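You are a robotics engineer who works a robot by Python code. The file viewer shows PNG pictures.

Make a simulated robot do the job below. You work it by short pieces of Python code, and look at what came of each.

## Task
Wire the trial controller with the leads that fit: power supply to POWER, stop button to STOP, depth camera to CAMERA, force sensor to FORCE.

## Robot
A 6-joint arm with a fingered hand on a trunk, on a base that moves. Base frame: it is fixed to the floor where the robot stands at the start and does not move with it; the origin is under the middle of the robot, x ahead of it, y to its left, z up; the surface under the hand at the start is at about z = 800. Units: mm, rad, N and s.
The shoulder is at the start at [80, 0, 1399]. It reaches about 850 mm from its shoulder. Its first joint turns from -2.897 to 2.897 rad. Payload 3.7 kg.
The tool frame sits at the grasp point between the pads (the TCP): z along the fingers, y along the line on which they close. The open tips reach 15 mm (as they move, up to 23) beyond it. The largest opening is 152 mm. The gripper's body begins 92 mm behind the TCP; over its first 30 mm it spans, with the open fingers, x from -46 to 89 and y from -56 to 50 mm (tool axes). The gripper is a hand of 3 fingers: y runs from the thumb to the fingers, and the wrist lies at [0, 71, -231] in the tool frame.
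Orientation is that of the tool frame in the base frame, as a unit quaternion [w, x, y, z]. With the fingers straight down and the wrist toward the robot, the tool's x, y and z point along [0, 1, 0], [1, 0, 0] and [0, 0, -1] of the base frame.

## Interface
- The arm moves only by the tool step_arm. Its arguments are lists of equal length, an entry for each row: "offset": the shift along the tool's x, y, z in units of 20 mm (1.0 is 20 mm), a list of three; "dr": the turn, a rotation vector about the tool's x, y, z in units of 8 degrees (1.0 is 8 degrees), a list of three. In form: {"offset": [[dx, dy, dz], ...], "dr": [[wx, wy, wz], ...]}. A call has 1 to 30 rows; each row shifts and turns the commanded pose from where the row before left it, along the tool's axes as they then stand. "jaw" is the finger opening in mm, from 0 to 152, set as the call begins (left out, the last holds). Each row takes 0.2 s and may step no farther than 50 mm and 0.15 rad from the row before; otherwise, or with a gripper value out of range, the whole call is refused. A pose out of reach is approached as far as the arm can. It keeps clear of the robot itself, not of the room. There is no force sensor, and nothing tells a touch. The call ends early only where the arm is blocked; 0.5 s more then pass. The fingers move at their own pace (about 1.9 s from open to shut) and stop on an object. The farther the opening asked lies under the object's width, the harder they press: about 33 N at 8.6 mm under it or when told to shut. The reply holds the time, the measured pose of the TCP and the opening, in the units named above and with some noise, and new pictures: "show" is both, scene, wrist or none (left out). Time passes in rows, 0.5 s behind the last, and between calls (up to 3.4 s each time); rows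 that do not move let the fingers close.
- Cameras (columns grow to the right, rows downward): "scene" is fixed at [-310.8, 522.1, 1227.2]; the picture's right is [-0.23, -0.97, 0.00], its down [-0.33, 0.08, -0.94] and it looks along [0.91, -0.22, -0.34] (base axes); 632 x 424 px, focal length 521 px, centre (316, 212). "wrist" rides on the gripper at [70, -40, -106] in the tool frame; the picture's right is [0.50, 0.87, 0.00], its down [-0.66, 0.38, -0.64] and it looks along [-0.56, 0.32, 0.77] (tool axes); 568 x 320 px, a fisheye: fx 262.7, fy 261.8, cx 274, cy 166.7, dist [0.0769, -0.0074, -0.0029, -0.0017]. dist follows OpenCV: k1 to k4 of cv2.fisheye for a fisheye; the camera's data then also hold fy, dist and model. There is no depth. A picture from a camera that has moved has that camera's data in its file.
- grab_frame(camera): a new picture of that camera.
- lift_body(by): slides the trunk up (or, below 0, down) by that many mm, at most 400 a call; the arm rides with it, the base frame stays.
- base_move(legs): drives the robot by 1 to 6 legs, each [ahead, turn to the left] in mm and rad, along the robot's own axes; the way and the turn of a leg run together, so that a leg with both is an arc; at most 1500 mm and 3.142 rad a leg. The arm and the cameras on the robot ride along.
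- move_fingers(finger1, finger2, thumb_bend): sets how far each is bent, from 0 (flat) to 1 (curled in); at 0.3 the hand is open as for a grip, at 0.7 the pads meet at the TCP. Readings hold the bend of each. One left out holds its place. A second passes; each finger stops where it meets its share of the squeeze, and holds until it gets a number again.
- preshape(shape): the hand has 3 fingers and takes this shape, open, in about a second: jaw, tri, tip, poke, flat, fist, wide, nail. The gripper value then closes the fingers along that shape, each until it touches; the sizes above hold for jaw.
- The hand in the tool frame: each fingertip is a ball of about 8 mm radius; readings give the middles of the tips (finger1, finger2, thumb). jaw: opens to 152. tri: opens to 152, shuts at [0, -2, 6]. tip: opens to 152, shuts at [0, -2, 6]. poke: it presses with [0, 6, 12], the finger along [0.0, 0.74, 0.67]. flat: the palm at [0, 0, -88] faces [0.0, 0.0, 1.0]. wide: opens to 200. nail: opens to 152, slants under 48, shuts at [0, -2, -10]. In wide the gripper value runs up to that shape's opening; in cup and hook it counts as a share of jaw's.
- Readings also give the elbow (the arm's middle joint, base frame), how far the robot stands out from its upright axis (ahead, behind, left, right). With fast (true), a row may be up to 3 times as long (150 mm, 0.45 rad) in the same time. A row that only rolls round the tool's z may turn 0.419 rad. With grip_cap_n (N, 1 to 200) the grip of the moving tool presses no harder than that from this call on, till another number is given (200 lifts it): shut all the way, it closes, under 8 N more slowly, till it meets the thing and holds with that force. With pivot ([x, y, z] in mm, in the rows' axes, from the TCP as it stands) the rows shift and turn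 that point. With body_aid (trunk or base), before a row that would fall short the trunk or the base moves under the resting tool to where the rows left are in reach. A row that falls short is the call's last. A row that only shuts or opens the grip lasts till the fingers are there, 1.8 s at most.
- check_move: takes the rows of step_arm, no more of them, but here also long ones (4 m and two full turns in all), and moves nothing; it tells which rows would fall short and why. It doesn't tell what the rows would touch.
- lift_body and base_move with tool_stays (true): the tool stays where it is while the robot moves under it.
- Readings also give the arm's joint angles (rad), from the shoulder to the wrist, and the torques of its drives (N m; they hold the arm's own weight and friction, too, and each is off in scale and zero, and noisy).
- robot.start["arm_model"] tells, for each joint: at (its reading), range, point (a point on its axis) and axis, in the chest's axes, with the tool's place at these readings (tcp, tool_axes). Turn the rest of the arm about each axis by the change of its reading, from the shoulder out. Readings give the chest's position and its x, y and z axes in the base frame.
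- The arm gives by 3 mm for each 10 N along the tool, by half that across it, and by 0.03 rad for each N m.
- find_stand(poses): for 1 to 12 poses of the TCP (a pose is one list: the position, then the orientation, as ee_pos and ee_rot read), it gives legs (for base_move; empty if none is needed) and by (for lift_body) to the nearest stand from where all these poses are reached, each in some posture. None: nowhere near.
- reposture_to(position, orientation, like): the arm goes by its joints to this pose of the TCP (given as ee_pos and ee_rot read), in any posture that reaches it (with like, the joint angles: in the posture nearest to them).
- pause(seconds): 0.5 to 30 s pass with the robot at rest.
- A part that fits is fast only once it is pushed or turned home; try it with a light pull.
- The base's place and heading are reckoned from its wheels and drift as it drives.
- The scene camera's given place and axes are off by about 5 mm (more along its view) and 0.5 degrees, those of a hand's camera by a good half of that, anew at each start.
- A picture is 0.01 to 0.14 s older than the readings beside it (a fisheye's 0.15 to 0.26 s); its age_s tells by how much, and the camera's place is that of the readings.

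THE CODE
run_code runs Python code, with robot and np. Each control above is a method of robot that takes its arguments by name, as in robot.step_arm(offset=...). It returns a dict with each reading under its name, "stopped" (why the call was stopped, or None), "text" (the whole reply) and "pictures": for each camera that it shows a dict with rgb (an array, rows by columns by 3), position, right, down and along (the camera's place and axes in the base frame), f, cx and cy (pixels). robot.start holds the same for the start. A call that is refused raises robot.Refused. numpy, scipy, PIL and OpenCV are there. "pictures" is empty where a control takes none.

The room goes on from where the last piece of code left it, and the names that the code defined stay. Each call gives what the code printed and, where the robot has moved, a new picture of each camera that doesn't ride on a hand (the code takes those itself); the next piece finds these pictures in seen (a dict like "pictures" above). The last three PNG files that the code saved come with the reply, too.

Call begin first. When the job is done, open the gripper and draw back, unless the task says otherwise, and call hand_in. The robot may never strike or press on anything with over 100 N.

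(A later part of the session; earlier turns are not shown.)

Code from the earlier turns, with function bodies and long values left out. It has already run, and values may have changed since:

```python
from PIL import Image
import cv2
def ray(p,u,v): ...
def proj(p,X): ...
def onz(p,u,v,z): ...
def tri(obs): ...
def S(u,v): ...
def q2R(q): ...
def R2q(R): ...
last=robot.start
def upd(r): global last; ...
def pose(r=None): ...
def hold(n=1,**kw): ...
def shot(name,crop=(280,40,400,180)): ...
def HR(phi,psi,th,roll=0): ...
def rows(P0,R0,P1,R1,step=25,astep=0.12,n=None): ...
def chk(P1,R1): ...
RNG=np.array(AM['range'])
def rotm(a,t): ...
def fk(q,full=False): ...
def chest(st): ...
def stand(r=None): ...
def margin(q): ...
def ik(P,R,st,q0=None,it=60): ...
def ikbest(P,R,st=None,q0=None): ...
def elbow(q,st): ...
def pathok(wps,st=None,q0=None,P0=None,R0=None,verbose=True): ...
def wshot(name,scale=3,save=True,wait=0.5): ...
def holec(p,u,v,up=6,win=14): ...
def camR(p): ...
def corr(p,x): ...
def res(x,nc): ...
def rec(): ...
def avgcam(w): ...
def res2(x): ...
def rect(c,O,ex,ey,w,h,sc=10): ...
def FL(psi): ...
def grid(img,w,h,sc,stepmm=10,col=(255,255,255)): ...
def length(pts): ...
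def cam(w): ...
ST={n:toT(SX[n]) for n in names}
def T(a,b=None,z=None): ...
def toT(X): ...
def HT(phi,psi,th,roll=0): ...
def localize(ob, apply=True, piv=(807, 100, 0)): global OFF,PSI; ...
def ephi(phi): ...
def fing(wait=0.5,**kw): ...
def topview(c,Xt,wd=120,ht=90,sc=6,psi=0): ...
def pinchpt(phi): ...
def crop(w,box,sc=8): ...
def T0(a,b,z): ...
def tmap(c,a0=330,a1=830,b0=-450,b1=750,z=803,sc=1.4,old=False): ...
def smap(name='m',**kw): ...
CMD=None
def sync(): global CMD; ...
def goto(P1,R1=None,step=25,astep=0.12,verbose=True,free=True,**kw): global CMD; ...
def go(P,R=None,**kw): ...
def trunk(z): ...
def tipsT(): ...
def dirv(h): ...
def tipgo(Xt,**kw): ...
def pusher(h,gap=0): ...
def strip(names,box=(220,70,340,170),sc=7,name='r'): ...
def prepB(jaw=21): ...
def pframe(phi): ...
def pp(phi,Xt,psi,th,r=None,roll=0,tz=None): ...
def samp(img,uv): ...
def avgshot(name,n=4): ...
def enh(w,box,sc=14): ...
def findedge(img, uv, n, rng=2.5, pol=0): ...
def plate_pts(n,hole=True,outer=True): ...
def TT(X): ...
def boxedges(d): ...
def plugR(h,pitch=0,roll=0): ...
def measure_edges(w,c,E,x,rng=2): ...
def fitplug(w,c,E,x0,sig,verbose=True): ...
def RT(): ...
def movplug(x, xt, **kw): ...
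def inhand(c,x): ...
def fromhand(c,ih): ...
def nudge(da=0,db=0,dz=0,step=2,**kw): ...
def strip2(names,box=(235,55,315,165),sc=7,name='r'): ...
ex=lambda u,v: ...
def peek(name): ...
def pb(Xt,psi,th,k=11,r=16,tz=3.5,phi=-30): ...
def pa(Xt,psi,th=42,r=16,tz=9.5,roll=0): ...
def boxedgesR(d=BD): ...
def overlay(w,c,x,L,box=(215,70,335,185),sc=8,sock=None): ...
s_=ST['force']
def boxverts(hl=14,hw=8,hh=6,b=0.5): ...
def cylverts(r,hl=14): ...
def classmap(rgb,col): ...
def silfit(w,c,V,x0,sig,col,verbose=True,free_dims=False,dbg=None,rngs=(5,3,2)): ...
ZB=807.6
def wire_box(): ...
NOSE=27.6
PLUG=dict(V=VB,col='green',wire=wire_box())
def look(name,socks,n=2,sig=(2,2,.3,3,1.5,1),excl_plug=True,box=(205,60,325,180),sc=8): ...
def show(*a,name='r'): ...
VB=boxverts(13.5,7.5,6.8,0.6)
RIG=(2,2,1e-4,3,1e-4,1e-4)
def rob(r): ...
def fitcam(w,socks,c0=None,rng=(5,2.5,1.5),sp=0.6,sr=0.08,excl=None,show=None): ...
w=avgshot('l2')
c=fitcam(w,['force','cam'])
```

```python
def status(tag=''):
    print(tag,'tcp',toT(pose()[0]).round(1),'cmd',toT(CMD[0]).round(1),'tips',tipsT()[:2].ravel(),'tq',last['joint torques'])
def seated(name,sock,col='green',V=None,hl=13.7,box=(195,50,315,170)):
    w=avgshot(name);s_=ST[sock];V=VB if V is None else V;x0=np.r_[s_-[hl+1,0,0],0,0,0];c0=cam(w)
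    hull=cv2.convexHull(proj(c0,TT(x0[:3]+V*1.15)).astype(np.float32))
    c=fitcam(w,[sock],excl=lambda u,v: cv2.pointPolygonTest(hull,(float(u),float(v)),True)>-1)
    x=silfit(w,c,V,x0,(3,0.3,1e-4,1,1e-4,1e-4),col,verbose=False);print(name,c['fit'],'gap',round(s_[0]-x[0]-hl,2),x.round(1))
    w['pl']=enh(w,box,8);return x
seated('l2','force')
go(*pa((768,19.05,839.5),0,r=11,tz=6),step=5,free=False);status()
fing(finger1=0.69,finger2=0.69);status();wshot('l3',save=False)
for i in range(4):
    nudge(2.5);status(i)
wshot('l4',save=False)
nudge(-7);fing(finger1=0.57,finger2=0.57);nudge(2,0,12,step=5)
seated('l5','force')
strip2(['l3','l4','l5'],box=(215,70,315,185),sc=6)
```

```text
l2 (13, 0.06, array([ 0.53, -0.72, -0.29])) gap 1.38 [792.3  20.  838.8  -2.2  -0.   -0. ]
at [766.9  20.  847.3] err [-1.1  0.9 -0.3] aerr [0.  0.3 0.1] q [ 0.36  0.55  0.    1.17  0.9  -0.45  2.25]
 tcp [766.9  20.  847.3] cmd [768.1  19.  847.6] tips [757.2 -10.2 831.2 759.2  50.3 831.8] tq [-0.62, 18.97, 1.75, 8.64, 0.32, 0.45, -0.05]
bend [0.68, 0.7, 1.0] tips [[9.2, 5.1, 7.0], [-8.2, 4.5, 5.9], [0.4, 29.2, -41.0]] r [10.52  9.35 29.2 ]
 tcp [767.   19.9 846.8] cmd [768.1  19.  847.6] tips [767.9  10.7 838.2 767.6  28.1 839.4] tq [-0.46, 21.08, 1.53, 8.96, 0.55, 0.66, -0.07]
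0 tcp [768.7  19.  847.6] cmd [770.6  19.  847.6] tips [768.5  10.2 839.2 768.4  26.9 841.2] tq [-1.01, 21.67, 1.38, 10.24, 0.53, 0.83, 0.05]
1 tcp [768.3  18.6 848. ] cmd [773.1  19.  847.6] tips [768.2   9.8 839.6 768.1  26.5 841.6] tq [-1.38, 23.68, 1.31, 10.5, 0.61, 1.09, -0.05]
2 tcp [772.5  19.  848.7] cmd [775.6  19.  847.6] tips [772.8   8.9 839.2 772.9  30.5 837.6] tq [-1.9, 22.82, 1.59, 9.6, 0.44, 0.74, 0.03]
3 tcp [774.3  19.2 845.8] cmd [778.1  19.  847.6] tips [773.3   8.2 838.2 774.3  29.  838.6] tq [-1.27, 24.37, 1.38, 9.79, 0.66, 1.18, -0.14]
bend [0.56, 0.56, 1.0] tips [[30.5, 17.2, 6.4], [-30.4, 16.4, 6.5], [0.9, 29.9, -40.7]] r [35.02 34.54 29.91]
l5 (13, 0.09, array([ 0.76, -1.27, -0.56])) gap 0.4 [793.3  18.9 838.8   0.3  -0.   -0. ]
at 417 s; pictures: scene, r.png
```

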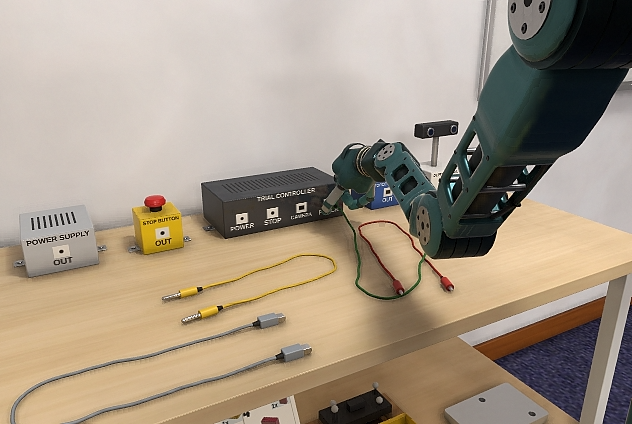

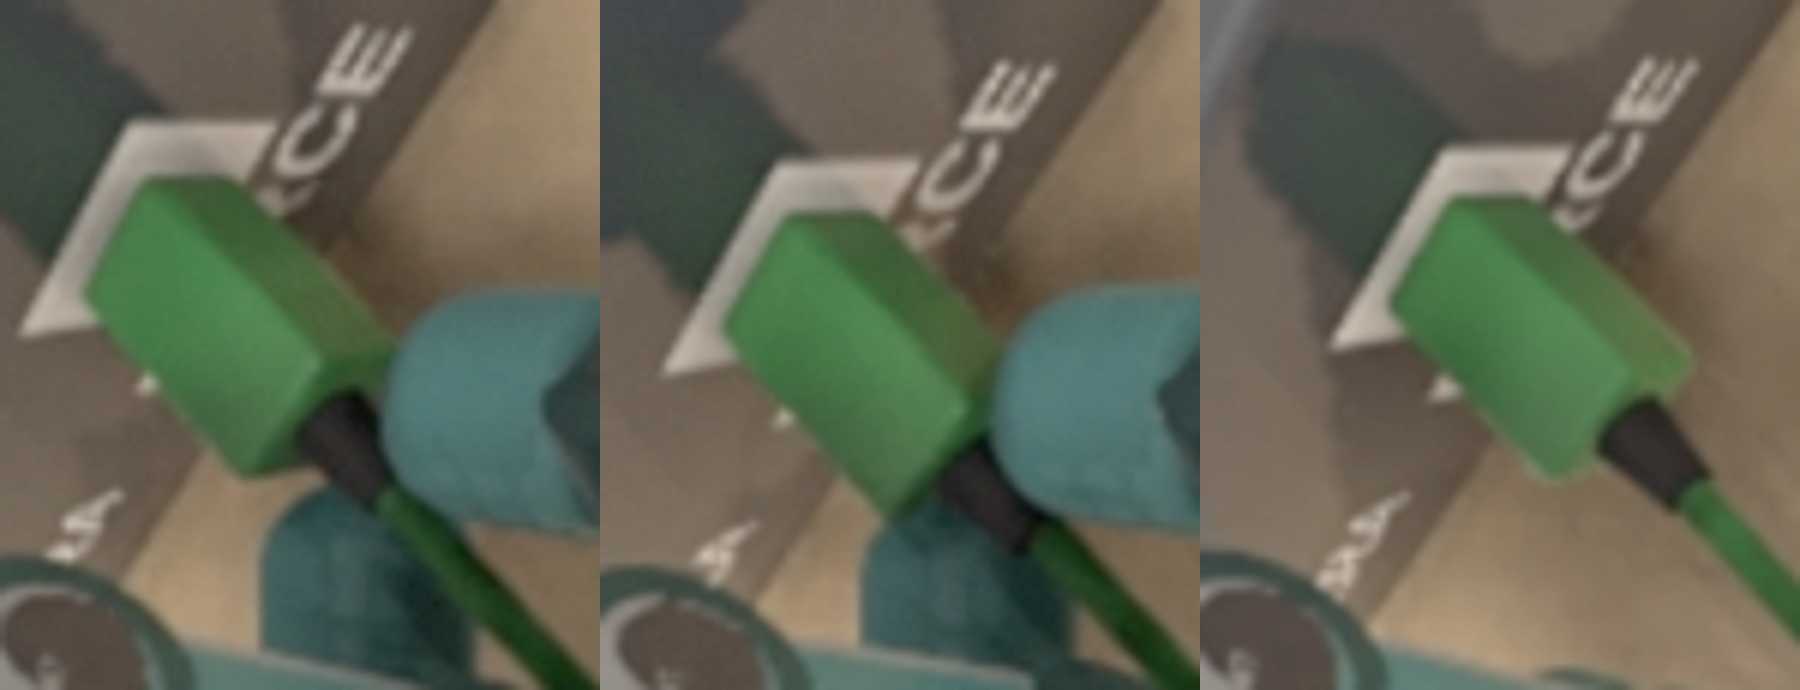

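```python
go(*pa((788,19.05,840),0),step=5,free=False);fing(finger1=0.63,finger2=0.63);status()
fing(finger1=0.67,finger2=0.67);status('grip')
nudge(-1.5);status();nudge(-1.5);status();wshot('l3',save=False)
nudge(3);status();fing(finger1=0.57,finger2=0.57);nudge(-14,0,12,step=5)
seated('l5','force');strip2(['l3','l5'],box=(215,70,315,185),sc=6)
```

```text
at [786.4  20.6 852.5] err [-1.2  1.5  0.1] aerr [0.1 0.1 0.1] q [ 0.34  0.61  0.    1.07  0.93 -0.42  2.2 ]
bend [0.63, 0.63, 1.0] tips [[19.4, 11.2, 6.3], [-18.8, 11.1, 6.0], [0.1, 30.2, -39.8]] r [22.4  21.83 30.2 ]
 tcp [786.2  20.3 852.7] cmd [787.6  19.1 852.4] tips [782.1   0.9 840.6 781.9  39.1 840.8] tq [-0.5, 19.85, 1.73, 8.26, 0.39, 0.34, -0.02]
bend [0.66, 0.66, 1.0] tips [[14.1, 8.6, 6.4], [-13.9, 7.7, 7.2], [0.1, 30.2, -39.8]] r [16.52 15.89 30.2 ]
grip tcp [785.5  20.  852.3] cmd [787.6  19.1 852.4] tips [783.3   5.9 841.8 784.5  33.9 841.8] tq [-1.55, 21.19, 1.6, 9.02, 0.57, 0.38, 0.03]
 tcp [785.2  20.1 852.3] cmd [786.1  19.1 852.4] tips [783.    6.  841.8 782.9  33.7 841.5] tq [-1.28, 19.42, 1.49, 8.52, 0.57, 0.3, 0.03]
 tcp [785.   20.1 852.2] cmd [784.6  19.  852.4] tips [782.8   6.  841.7 782.8  33.7 841.4] tq [-0.88, 18.18, 1.59, 8.43, 0.38, 0.07, 0.08]
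 tcp [786.3  19.8 851.4] cmd [787.6  19.1 852.4] tips [784.3   5.7 840.9 784.3  33.5 840.3] tq [-0.14, 21.43, 1.26, 8.92, 0.44, 0.51, -0.01]
bend [0.56, 0.56, 1.0] tips [[29.8, 16.9, 5.4], [-29.7, 17.2, 6.0], [-0.6, 29.5, -40.8]] r [34.26 34.32 29.51]
l5 (12, 0.07, array([ 0.56, -0.39, -0.04])) gap 0.51 [793.2  18.9 838.8   0.4  -0.   -0. ]
at 427 s; pictures: scene, r.png
```

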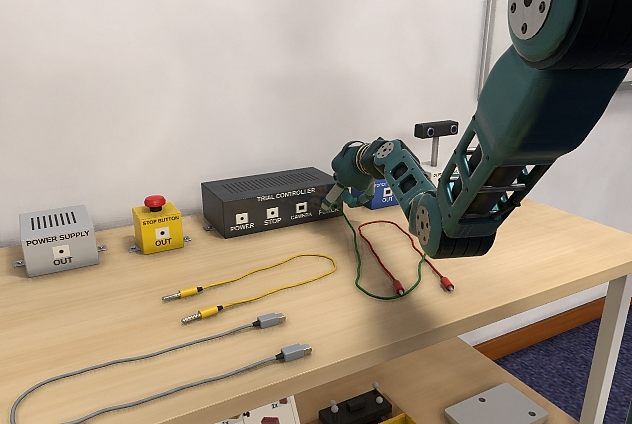

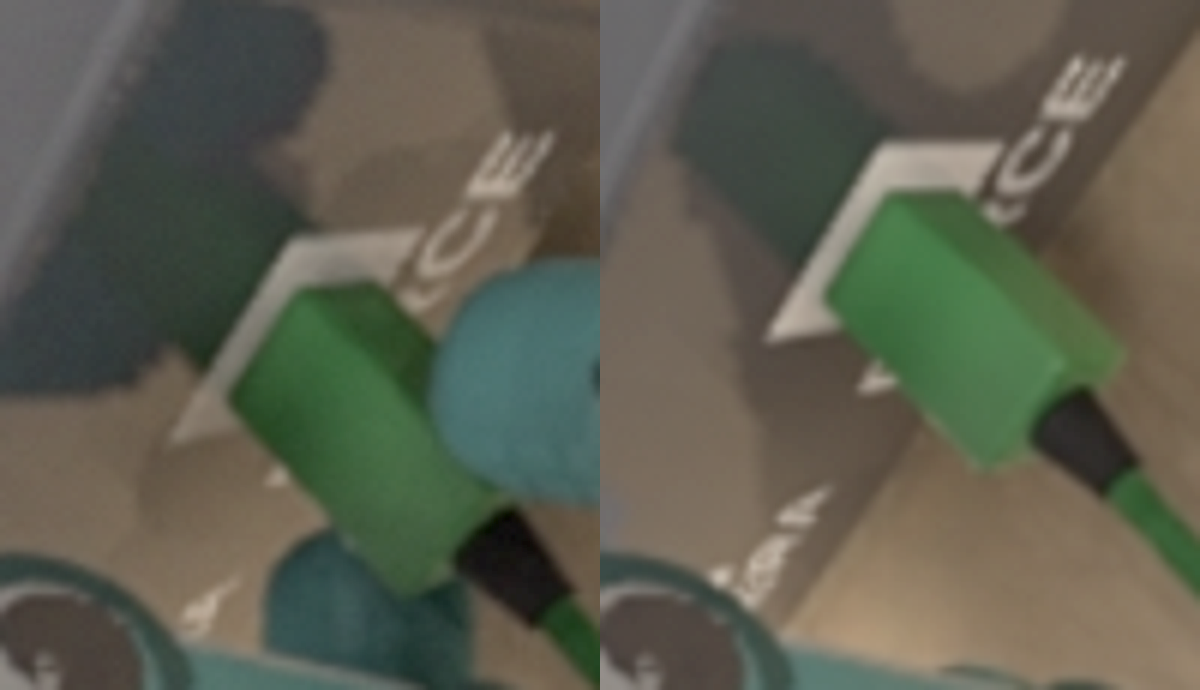

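```python
go(*pa((730,15,900),0),step=12)
go(T(660,0,960),HT(-30,0,30))
fing(finger1=0.3,finger2=0.3,wait=0);fing(thumb_bend=0.3,wait=1)
trunk(1330)
go(T(610,-10,1040),HT(-30,0,30));w=wshot('o1');tmap(cam(w),330,830,-300,400,803,2.2).save('m.png')
```

```text
at [727.7  16.  913.2] err [-1.9  1.   0.8] aerr [-0.   0.1 -0.1] q [ 0.39  0.47  0.    1.56  0.62 -0.7   2.59]
at [659.8   0.6 960. ] err [-0.2  0.6  0. ] aerr [-0.2 -0.2  0.2] q [ 0.56  0.68  0.    1.6   0.97 -1.69  1.8 ]
bend [0.31, 0.32, 1.0] tips [[71.2, 41.9, 7.0], [-69.7, 40.2, 6.5], [0.1, 28.6, -41.8]] r [82.61 80.46 28.6 ]
bend [0.3, 0.3, 0.31] tips [[72.9, 42.3, 6.1], [-73.3, 42.5, 6.2], [-0.2, -83.7, 6.4]] r [84.28 84.73 83.7 ]
trunk 1328.9 None elbow [ 298.   72. 1060.]
at [ 610.2   -8.9 1039.7] err [ 0.2  1.1 -0.3] aerr [-0.1 -0.1 -0. ] q [ 0.64  0.58  0.    1.77  1.03 -1.78  1.83]
at 438 s; pictures: scene, o1.png, m.png
```

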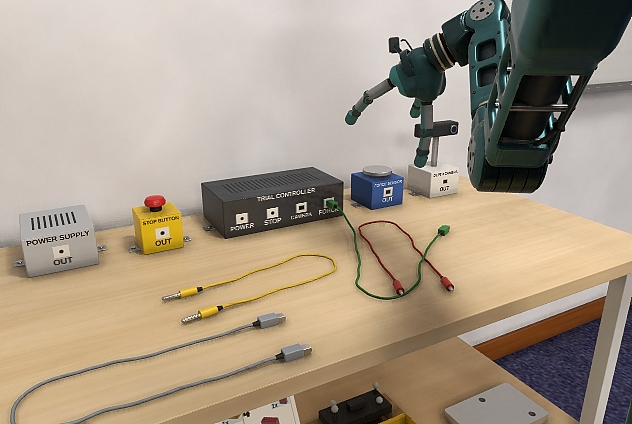

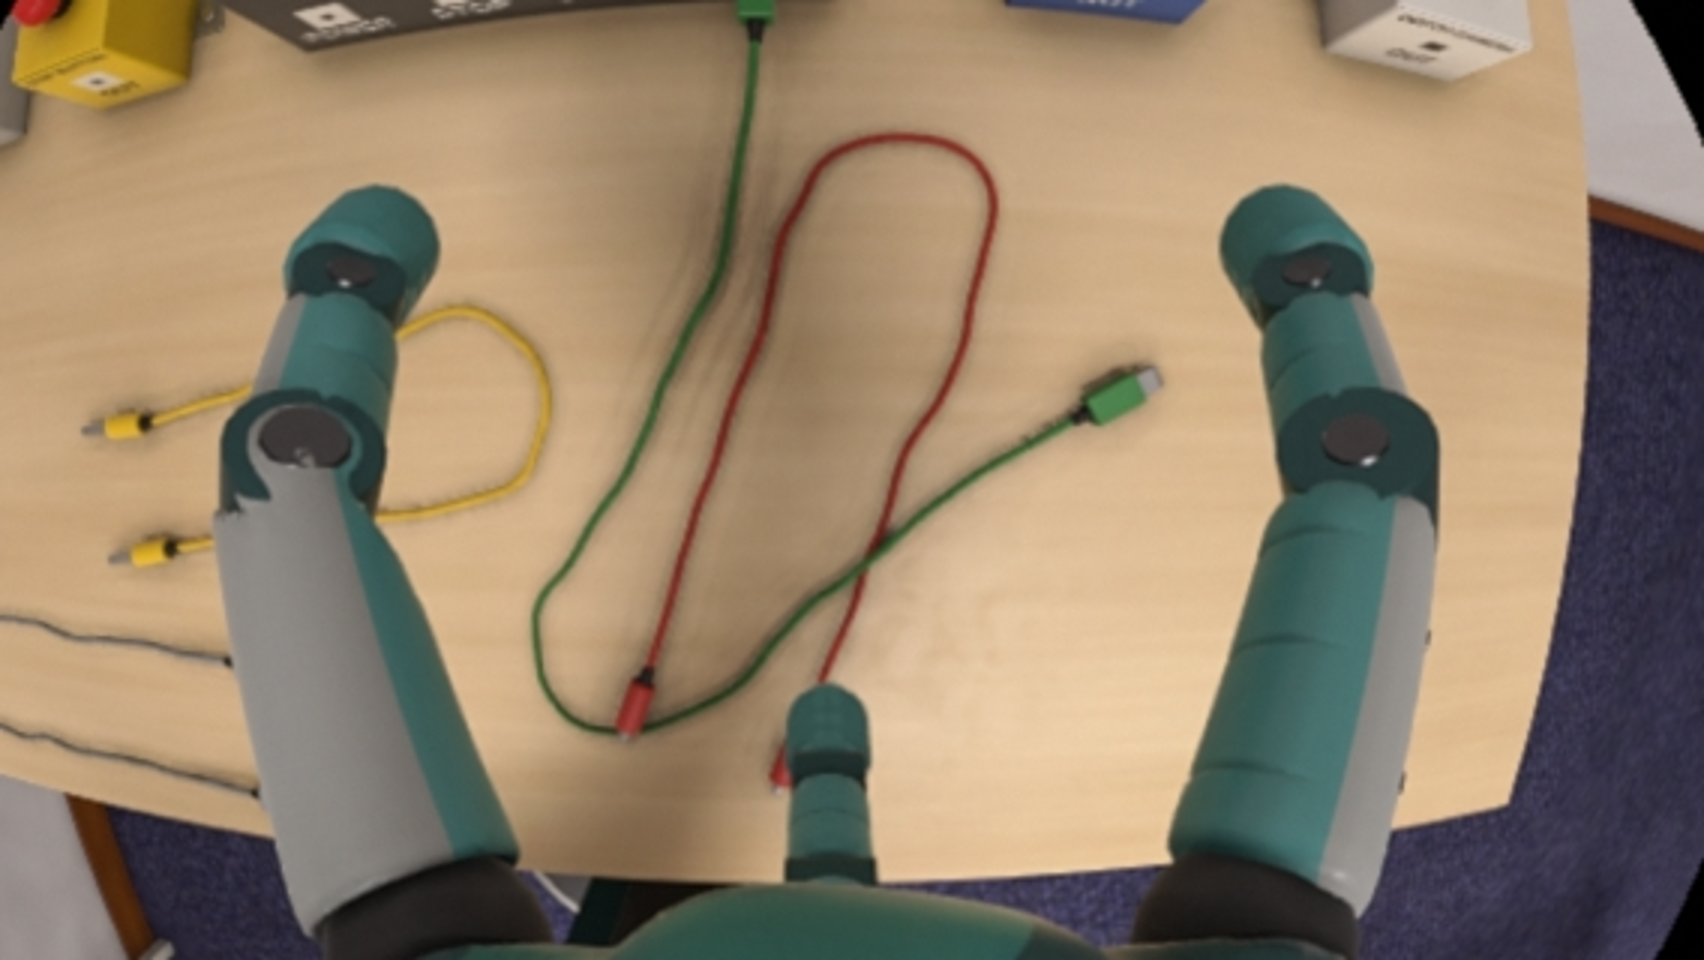

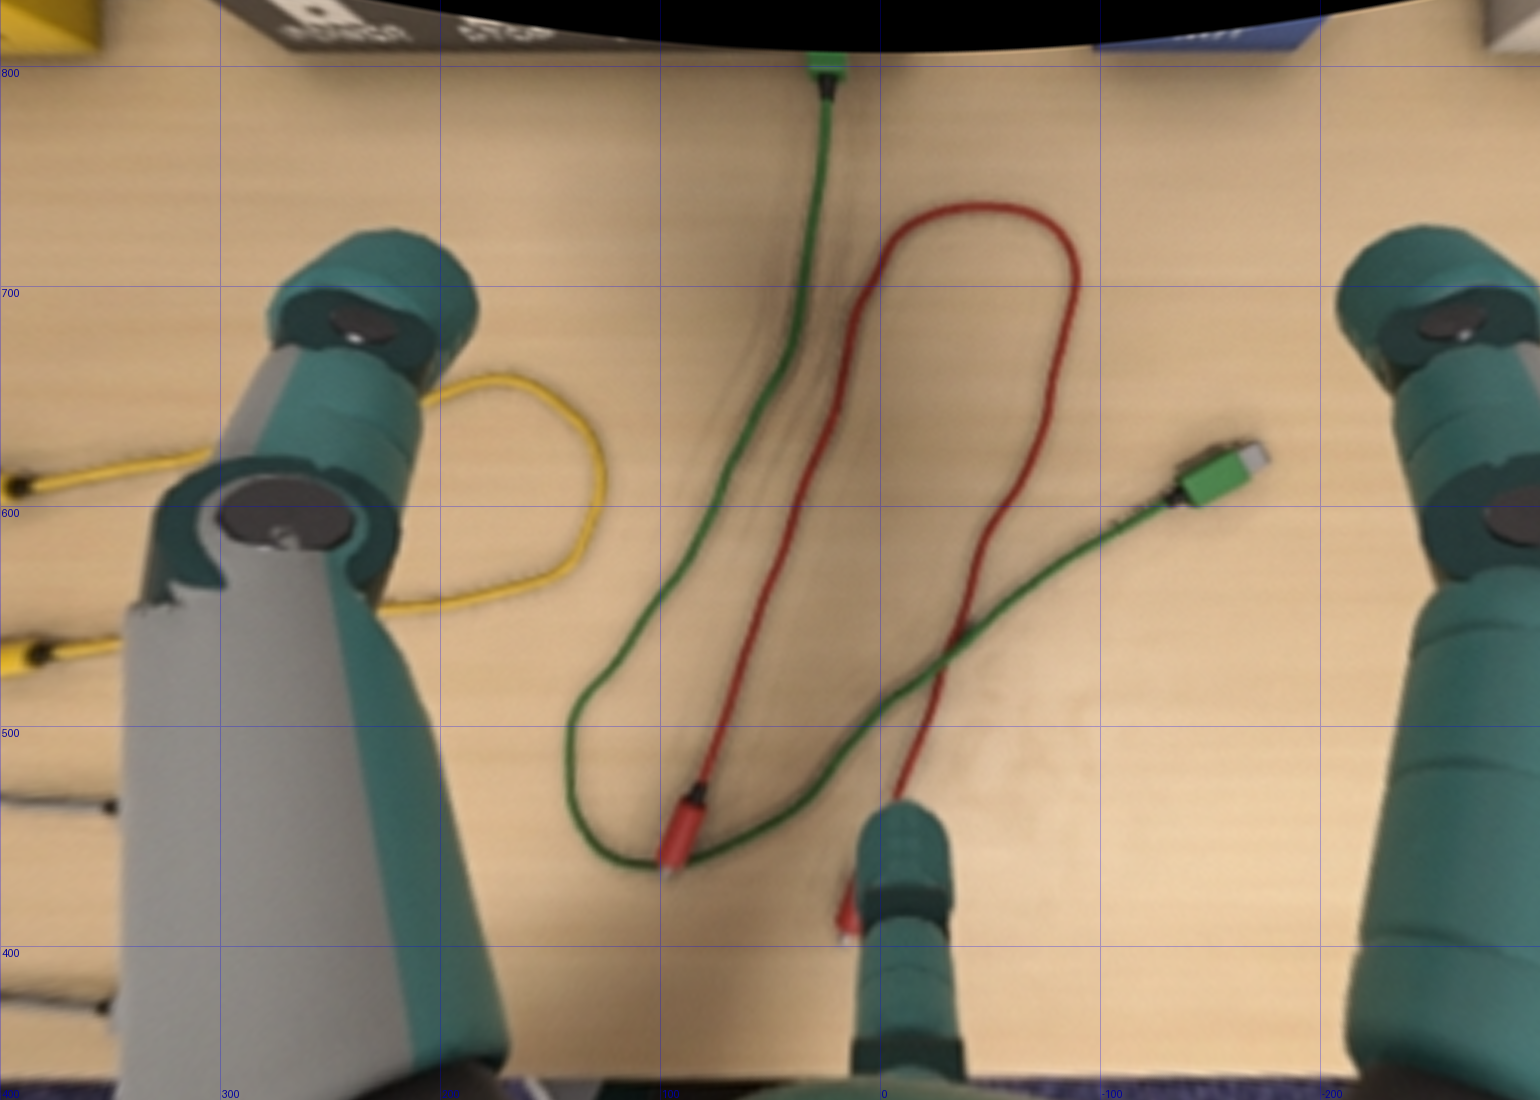

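```python
def sols(P,R,st,verbose=True):
    out=[]
    for q5,q6,q7 in[(1.2,-.6,2),(-1.2,-.6,-2),(1.6,.6,1.6),(-1.6,.6,-1.6),(0,-1.5,0),(0,-1.5,2),(0,-1.5,-2)]:
        q,e=ik(P,R,st,[0,0.5,0,1.3,q5,q6,q7])
        if e<0.5 and q[3]>0.5 and not any(np.abs(q-o).max()<0.1 for o in out): out.append(q)
    if verbose:
        for q in out: print('    ',q,'elbow',toT(elbow(q,st)).round())
        if not out: print('     none')
    return out
for z in[1150,1200,1250]:
    st=stand()[:3]+(z,);print(z)
    sols(*pa((612,-150,810),-62),st);sols(*pa((792,-146,843),0),st)
```

```text
1150
     [0.36 0.43 0.   1.62 2.19 0.94 0.81] elbow [283. 120. 855.]
     [ 0.36  0.43  0.    1.62 -0.95 -0.94 -2.33] elbow [283. 119. 855.]
     [ 0.62  1.    0.    0.65  1.23 -0.65  1.89] elbow [369.   5. 994.]
     [ 0.62  1.    0.    0.65 -1.91  0.65 -1.25] elbow [369.   5. 994.]
1200
     [0.36 0.39 0.   1.49 2.08 0.85 1.  ] elbow [271. 124. 898.]
     [ 0.36  0.39  0.    1.5  -1.07 -0.85 -2.15] elbow [271. 124. 898.]
     none
1250
     [0.36 0.38 0.   1.33 1.92 0.77 1.23] elbow [267. 125. 946.]
     [ 0.36  0.38  0.    1.33 -1.22 -0.77 -1.92] elbow [267. 125. 946.]
     none
at 438 s; pictures: none, as the robot has not moved
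```

```python
import inspect
names="HT pa pp go goto sync nudge trunk pathok sols ik stand elbow fing tipsT status dirv wshot avgshot cam proj onz tri S tmap smap crop enh strip strip2 show overlay fitcam silfit boxverts cylverts wire_box inhand fromhand movplug look seated localize holec plate_pts T toT".split()
print(PLUG.keys(),NOSE,s_,RIG,ZB)
print(ST)
status()
```

```text
HT (phi, psi, th, roll=0)
pa (Xt, psi, th=42, r=16, tz=9.5, roll=0)
pp (phi, Xt, psi, th, r=None, roll=0, tz=None)
go (P, R=None, **kw)
goto (P1, R1=None, step=25, astep=0.12, verbose=True, free=True, **kw)
sync ()
nudge (da=0, db=0, dz=0, step=2, **kw)
trunk (z)
pathok (wps, st=None, q0=None, P0=None, R0=None, verbose=True)
sols (P, R, st, verbose=True)
ik (P, R, st, q0=None, it=60)
stand (r=None)
elbow (q, st)
fing (wait=0.5, **kw)
tipsT ()
status (tag='')
dirv (h)
wshot (name, scale=3, save=True, wait=0.5)
avgshot (name, n=4)
cam (w)
proj (p, X)
onz (p, u, v, z)
tri (obs)
S (u, v)
tmap (c, a0=330, a1=830, b0=-450, b1=750, z=803, sc=1.4, old=False)
smap (name='m', **kw)
crop (w, box, sc=8)
enh (w, box, sc=14)
strip (names, box=(220, 70, 340, 170), sc=7, name='r')
strip2 (names, box=(235, 55, 315, 165), sc=7, name='r')
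show (*a, name='r')
overlay (w, c, x, L, box=(215, 70, 335, 185), sc=8, sock=None)
fitcam (w, socks, c0=None, rng=(5, 2.5, 1.5), sp=0.6, sr=0.08, excl=None, show=None)
silfit (w, c, V, x0, sig, col, verbose=True, free_dims=False, dbg=None, rngs=(5, 3, 2))
boxverts (hl=14, hw=8, hh=6, b=0.5)
cylverts (r, hl=14)
wire_box ()
inhand (c, x)
fromhand (c, ih)
movplug (x, xt, **kw)
seated (name, sock, col='green', V=None, hl=13.7, box=(195, 50, 315, 170))
localize (ob, apply=True, piv=(807, 100, 0))
holec (p, u, v, up=6, win=14)
plate_pts (n, hole=True, outer=True)
T (a, b=None, z=None)
toT (X)
dict_keys(['V', 'col', 'wire']) 27.6 [807.4   19.05 838.81] (2, 2, 0.0001, 3, 0.0001, 0.0001) 807.6
{'power': array([807.36, 229.35, 838.85]), 'stop': array([807.37, 159.28, 838.87]), 'cam': array([807.42,  89.18, 838.85]), 'force': array([807.4 ,  19.05, 838.81]), 'fs': array([ 807.29, -146.27,  838.79]), 'sb': array([807.3 , 394.43, 838.9 ]), 'dc': array([ 806.1 , -325.08,  838.85]), 'ps': array([807.3 , 574.62, 838.85])}
 tcp [ 610.4   -8.7 1039.7] cmd [ 610.1   -9.7 1039.9] tips [ 649.9  -81.7 1055.5  540.1   -9.1  992. ] tq [-0.6, 17.85, 1.46, 6.34, 0.57, 0.44, -0.1]
at 438 s; pictures: none, as the robot has not moved
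```

```python
w=wshot('a1');tmap(cam(w),330,830,-450,300,803,2).save('t.png')
smap('m')
print(stand(),toT(np.r_[stand()[:2],0]))
```

```text
(-5.4, 186.8, np.float64(0.2662257382082103), 1328.9) [ 38.57 180.25   0.  ]
at 438 s; pictures: scene, a1.png, t.png, m.png
```

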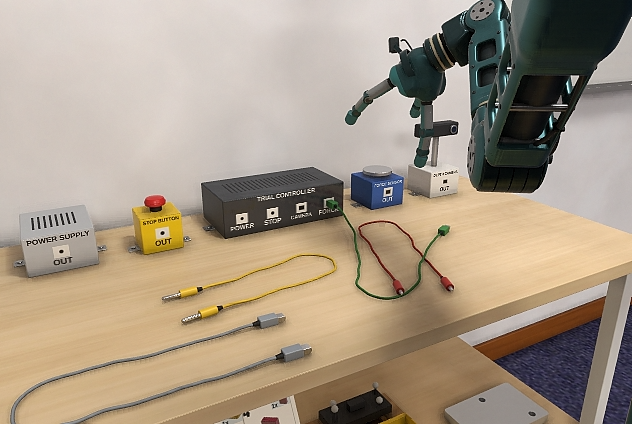

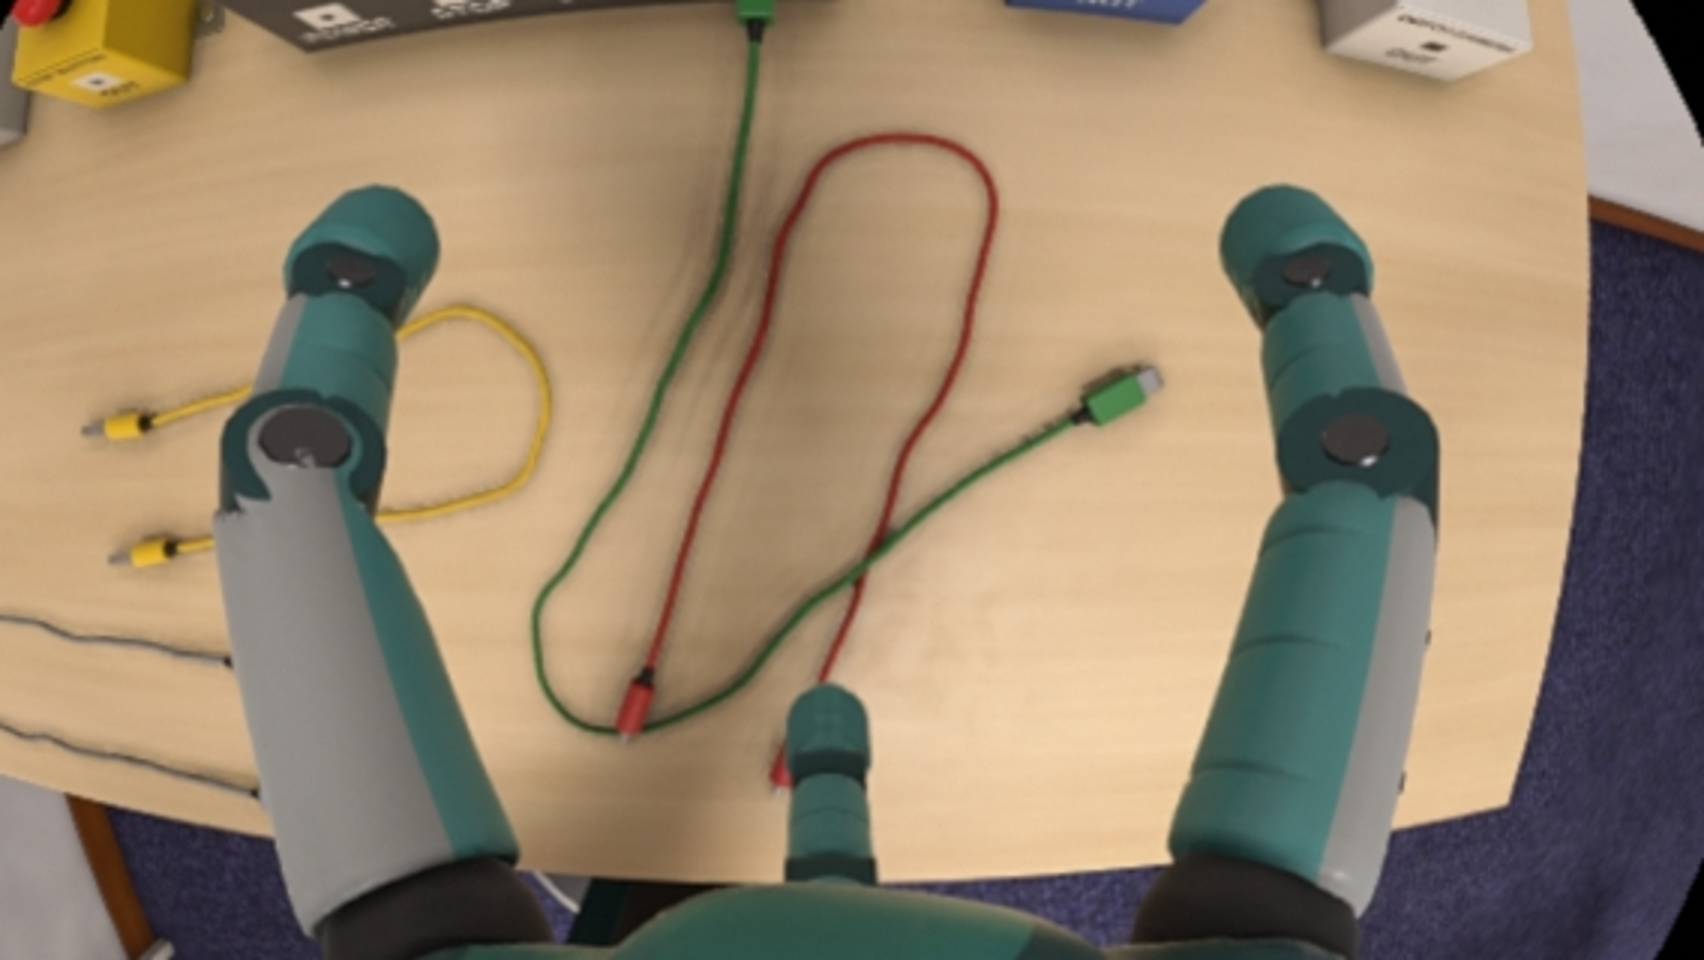

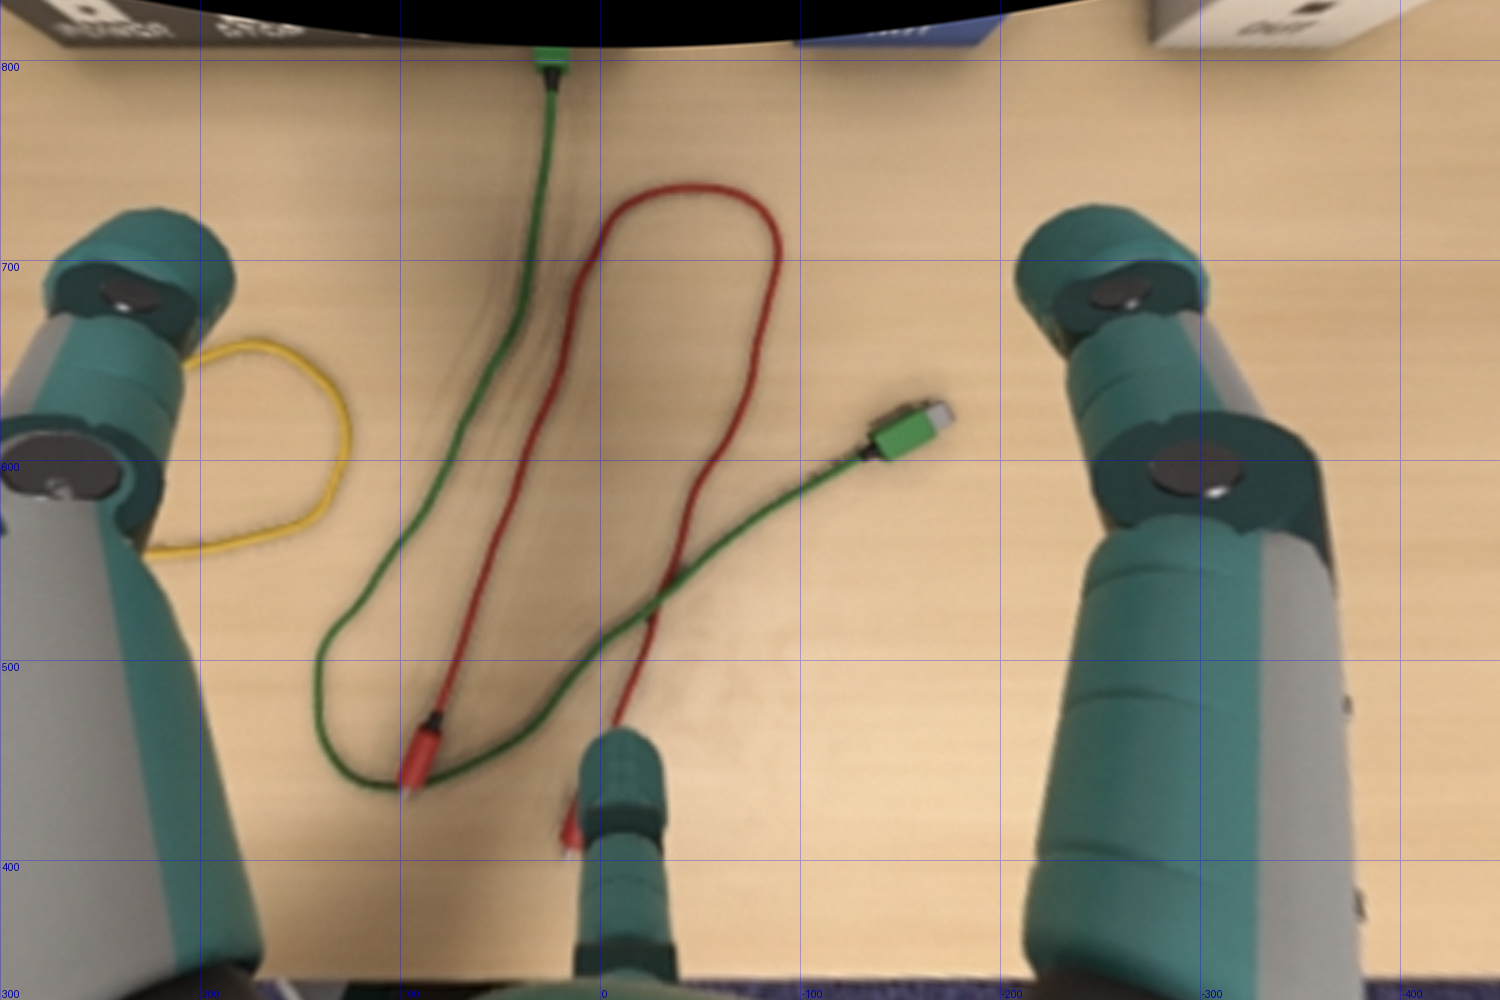

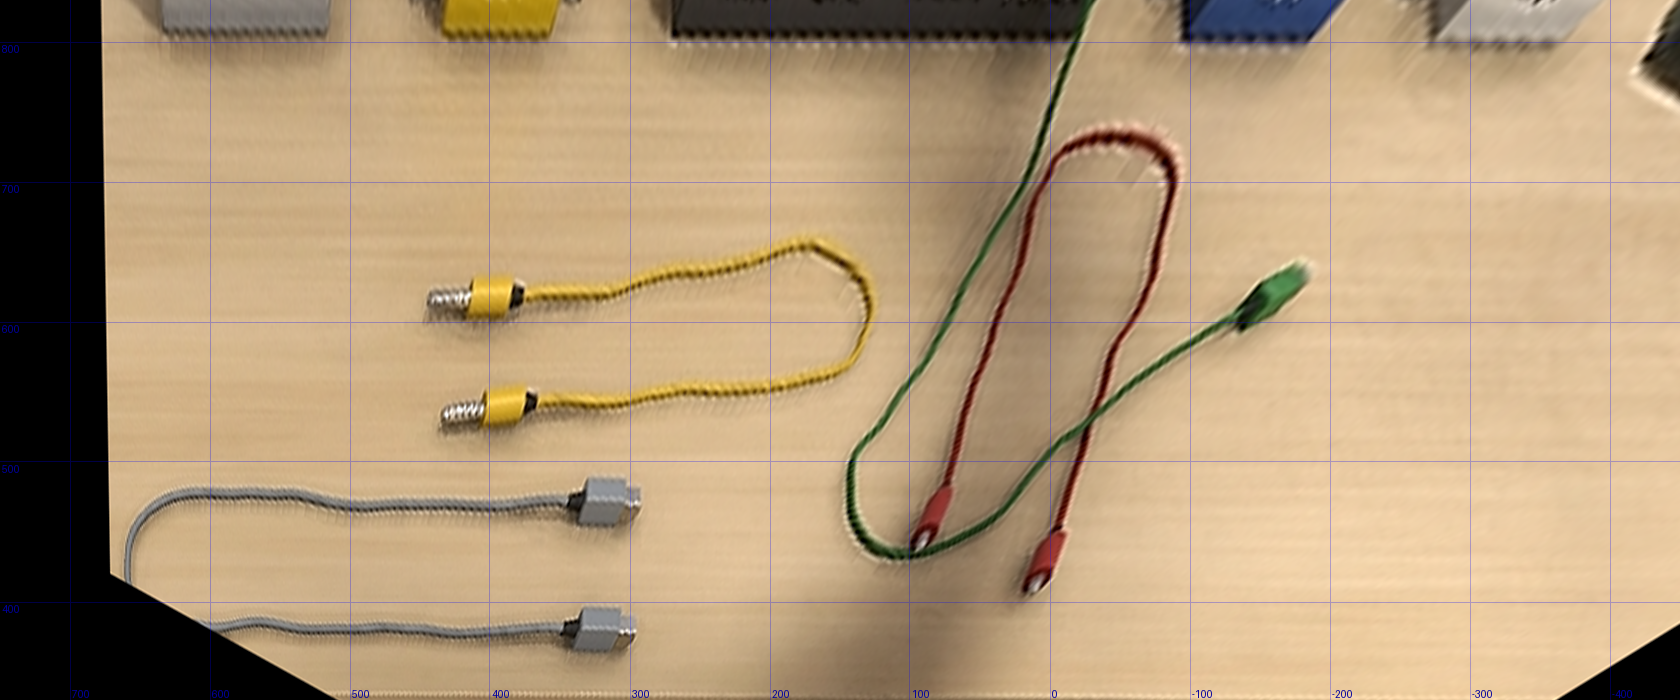

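```python
st0=stand()
def stz(z,st=None):
    st=st or stand(); return (st[0],st[1],st[2],z)
for z in (1150,1200,1250,1300):
    print('trunk',z)
    print('  y1 pick');sols(*pa((615,402,810),95),stz(z))
    for rl in (0,-15,15):
        print('  stop roll',rl);sols(*pa((790,159,839),0,roll=rl),stz(z))
for z in (1300,1370,1430):
    print('trunk',z)
    for X,h in [((455,90,810),160),((500,250,880),100),((600,450,880),70),((640,540,810),60)]:
        print('  A',X,h);sols(*pp(90,X,h,28),stz(z))
print(RNG)
```

```text
trunk 1150
  y1 pick
     [-0.02  0.72  0.    1.09  1.45 -1.66  1.8 ] elbow [371. 188. 918.]
  stop roll 0
     none
  stop roll -15
     [-0.02  0.58  0.    1.47 -0.11 -0.61  2.98] elbow [334. 187. 883.]
  stop roll 15
     [ 0.13  0.59  0.    1.45 -2.86  0.62  0.01] elbow [335. 154. 885.]
trunk 1200
  y1 pick
     [-0.02  0.72  0.    0.91  1.43 -1.64  1.62] elbow [370. 188. 967.]
  stop roll 0
     none
  stop roll -15
     none
  stop roll 15
     [ 0.13  0.55  0.    1.33 -2.78  0.46 -0.08] elbow [324. 155. 927.]
trunk 1250
  y1 pick
     [-0.02  0.78  0.    0.59  1.42 -1.6   1.37] elbow [ 383.  188. 1032.]
  stop roll 0
     [ 0.05  0.52  0.    1.2   0.16 -0.29  2.98] elbow [319. 171. 972.]
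  stop roll -15
     none
  stop roll 15
     [ 0.13  0.53  0.    1.16  0.56 -0.3   2.85] elbow [321. 156. 974.]
     [ 0.13  0.53  0.    1.16 -2.59  0.3  -0.29] elbow [321. 156. 974.]
trunk 1300
  y1 pick
     none
  stop roll 0
     [ 0.05  0.54  0.    0.97  0.51 -0.1   2.62] elbow [ 324.  171. 1025.]
     [ 0.05  0.54  0.    0.97 -2.63  0.1  -0.51] elbow [ 324.  171. 1025.]
  stop roll -15
     [-0.02  0.54  0.    0.95  2.29  0.09  0.59] elbow [ 325.  187. 1026.]
     [-0.02  0.54  0.    0.95 -0.84 -0.09 -2.56] elbow [ 325.  187. 1026.]
  stop roll 15
     [ 0.13  0.56  0.    0.93  1.27 -0.16  2.12] elbow [ 327.  155. 1029.]
     [ 0.13  0.56  0.    0.93 -1.86  0.16 -1.03] elbow [ 327.  155. 1029.]
trunk 1300
  A (455, 90, 810) 160
     none
  A (500, 250, 880) 100
     none
  A (600, 450, 880) 70
     none
  A (640, 540, 810) 60
     none
trunk 1370
  A (455, 90, 810) 160
     none
  A (500, 250, 880) 100
     [-0.03  0.31  0.    1.65 -0.22 -1.92 -1.79] elbow [ 255.  185. 1055.]
  A (600, 450, 880) 70
     [-0.43  0.7   0.    0.97 -0.15 -1.82 -0.81] elbow [ 341.  285. 1131.]
  A (640, 540, 810) 60
     none
trunk 1430
  A (455, 90, 810) 160
     none
  A (500, 250, 880) 100
     [-0.03  0.28  0.    1.46 -0.21 -1.71 -1.74] elbow [ 246.  185. 1112.]
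  A (600, 450, 880) 70
     [-0.43  0.75  0.    0.63 -0.15 -1.53 -0.77] elbow [ 353.  290. 1205.]
  A (640, 540, 810) 60
     none
[[-2.86  2.86]
 [-1.15  2.16]
 [ 0.    0.  ]
 [ 0.03  2.57]
 [-2.86  2.86]
 [-2.01  0.96]
 [-3.    3.  ]]
at 438 s; pictures: none, as the robot has not moved
```

```python
fing(finger1=0.45,finger2=0.45,wait=0);fing(thumb_bend=1.0,wait=0);fing(finger1=0.58,finger2=0.58)
wps=[pa((620,200,980),45),pa((615,402,900),95)]
pathok(wps)
pathok(wps,st=stz(1230))
```

```text
bend [0.45, 0.45, 0.32] tips [[49.6, 27.9, 6.5], [-48.5, 28.1, 6.4], [-0.2, -83.7, 6.4]] r [56.91 56.05 83.7 ]
bend [0.45, 0.45, 0.79] tips [[47.5, 28.9, 5.8], [-48.5, 28.1, 6.4], [0.3, 17.4, -21.9]] r [55.6  56.05 17.4 ]
bend [0.57, 0.57, 1.0] tips [[28.6, 17.1, 6.9], [-28.9, 16.1, 5.3], [0.5, 29.5, -39.5]] r [33.32 33.08 29.5 ]
  q [ 0.35  0.3   0.    1.81  1.21 -1.27  2.19] worst 0.0 margin 0.25 jump 0.05 elbow [ 245.  135. 1013.] min 1013
  q [-0.02  0.76  0.    0.69  1.42 -1.61  1.44] worst 0.1 margin 0.25 jump 0.18 elbow [ 378.  188. 1105.] min 1013
  q [ 0.35  0.46  0.    1.99  1.14 -1.4   2.51] worst 0.0 margin 0.12 jump 0.29 elbow [290. 119. 939.] min 939
  q [-0.02  0.73  0.    1.12  1.45 -1.66  1.84] worst 0.0 margin 0.12 jump 0.29 elbow [372. 188. 999.] min 939
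at 442 s; pictures: scene
```

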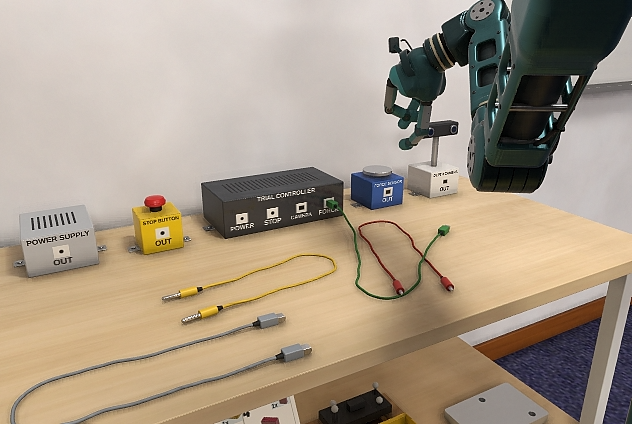

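```python
for p in wps: go(*p)
trunk(1205)
go(*pa((615,398,850),95))
w=avgshot('y0',3);c=cam(w)
tmap(c,540,700,300,480,807.8,6).save('t.png')
Image.fromarray(w['rgb']).resize((1704,960),Image.BICUBIC).save('a.png')
print(tipsT())
```

```text
at [620.3 200.7 991.9] err [ 0.6  1.  -0.5] aerr [ 0.   0.1 -0. ] q [ 0.35  0.3   0.    1.81  1.21 -1.27  2.2 ]
at [615.7 401.9 914.9] err [0.7 0.3 2.5] aerr [0.5 0.1 0.1] q [-0.02  0.77  0.    0.67  1.43 -1.61  1.43]
trunk 1208.1 None elbow [377. 187. 982.]
at [614.9 396.9 862.8] err [-0.1 -0.7  0.4] aerr [-0.2  0.1 -0.1] q [-0.01  0.72  0.    1.03  1.44 -1.66  1.74]
[[643.9 391.1 846.3]
 [586.7 385.9 848.4]
 [619.4 348.7 872.7]]
at 451 s; pictures: scene, t.png, a.png
```

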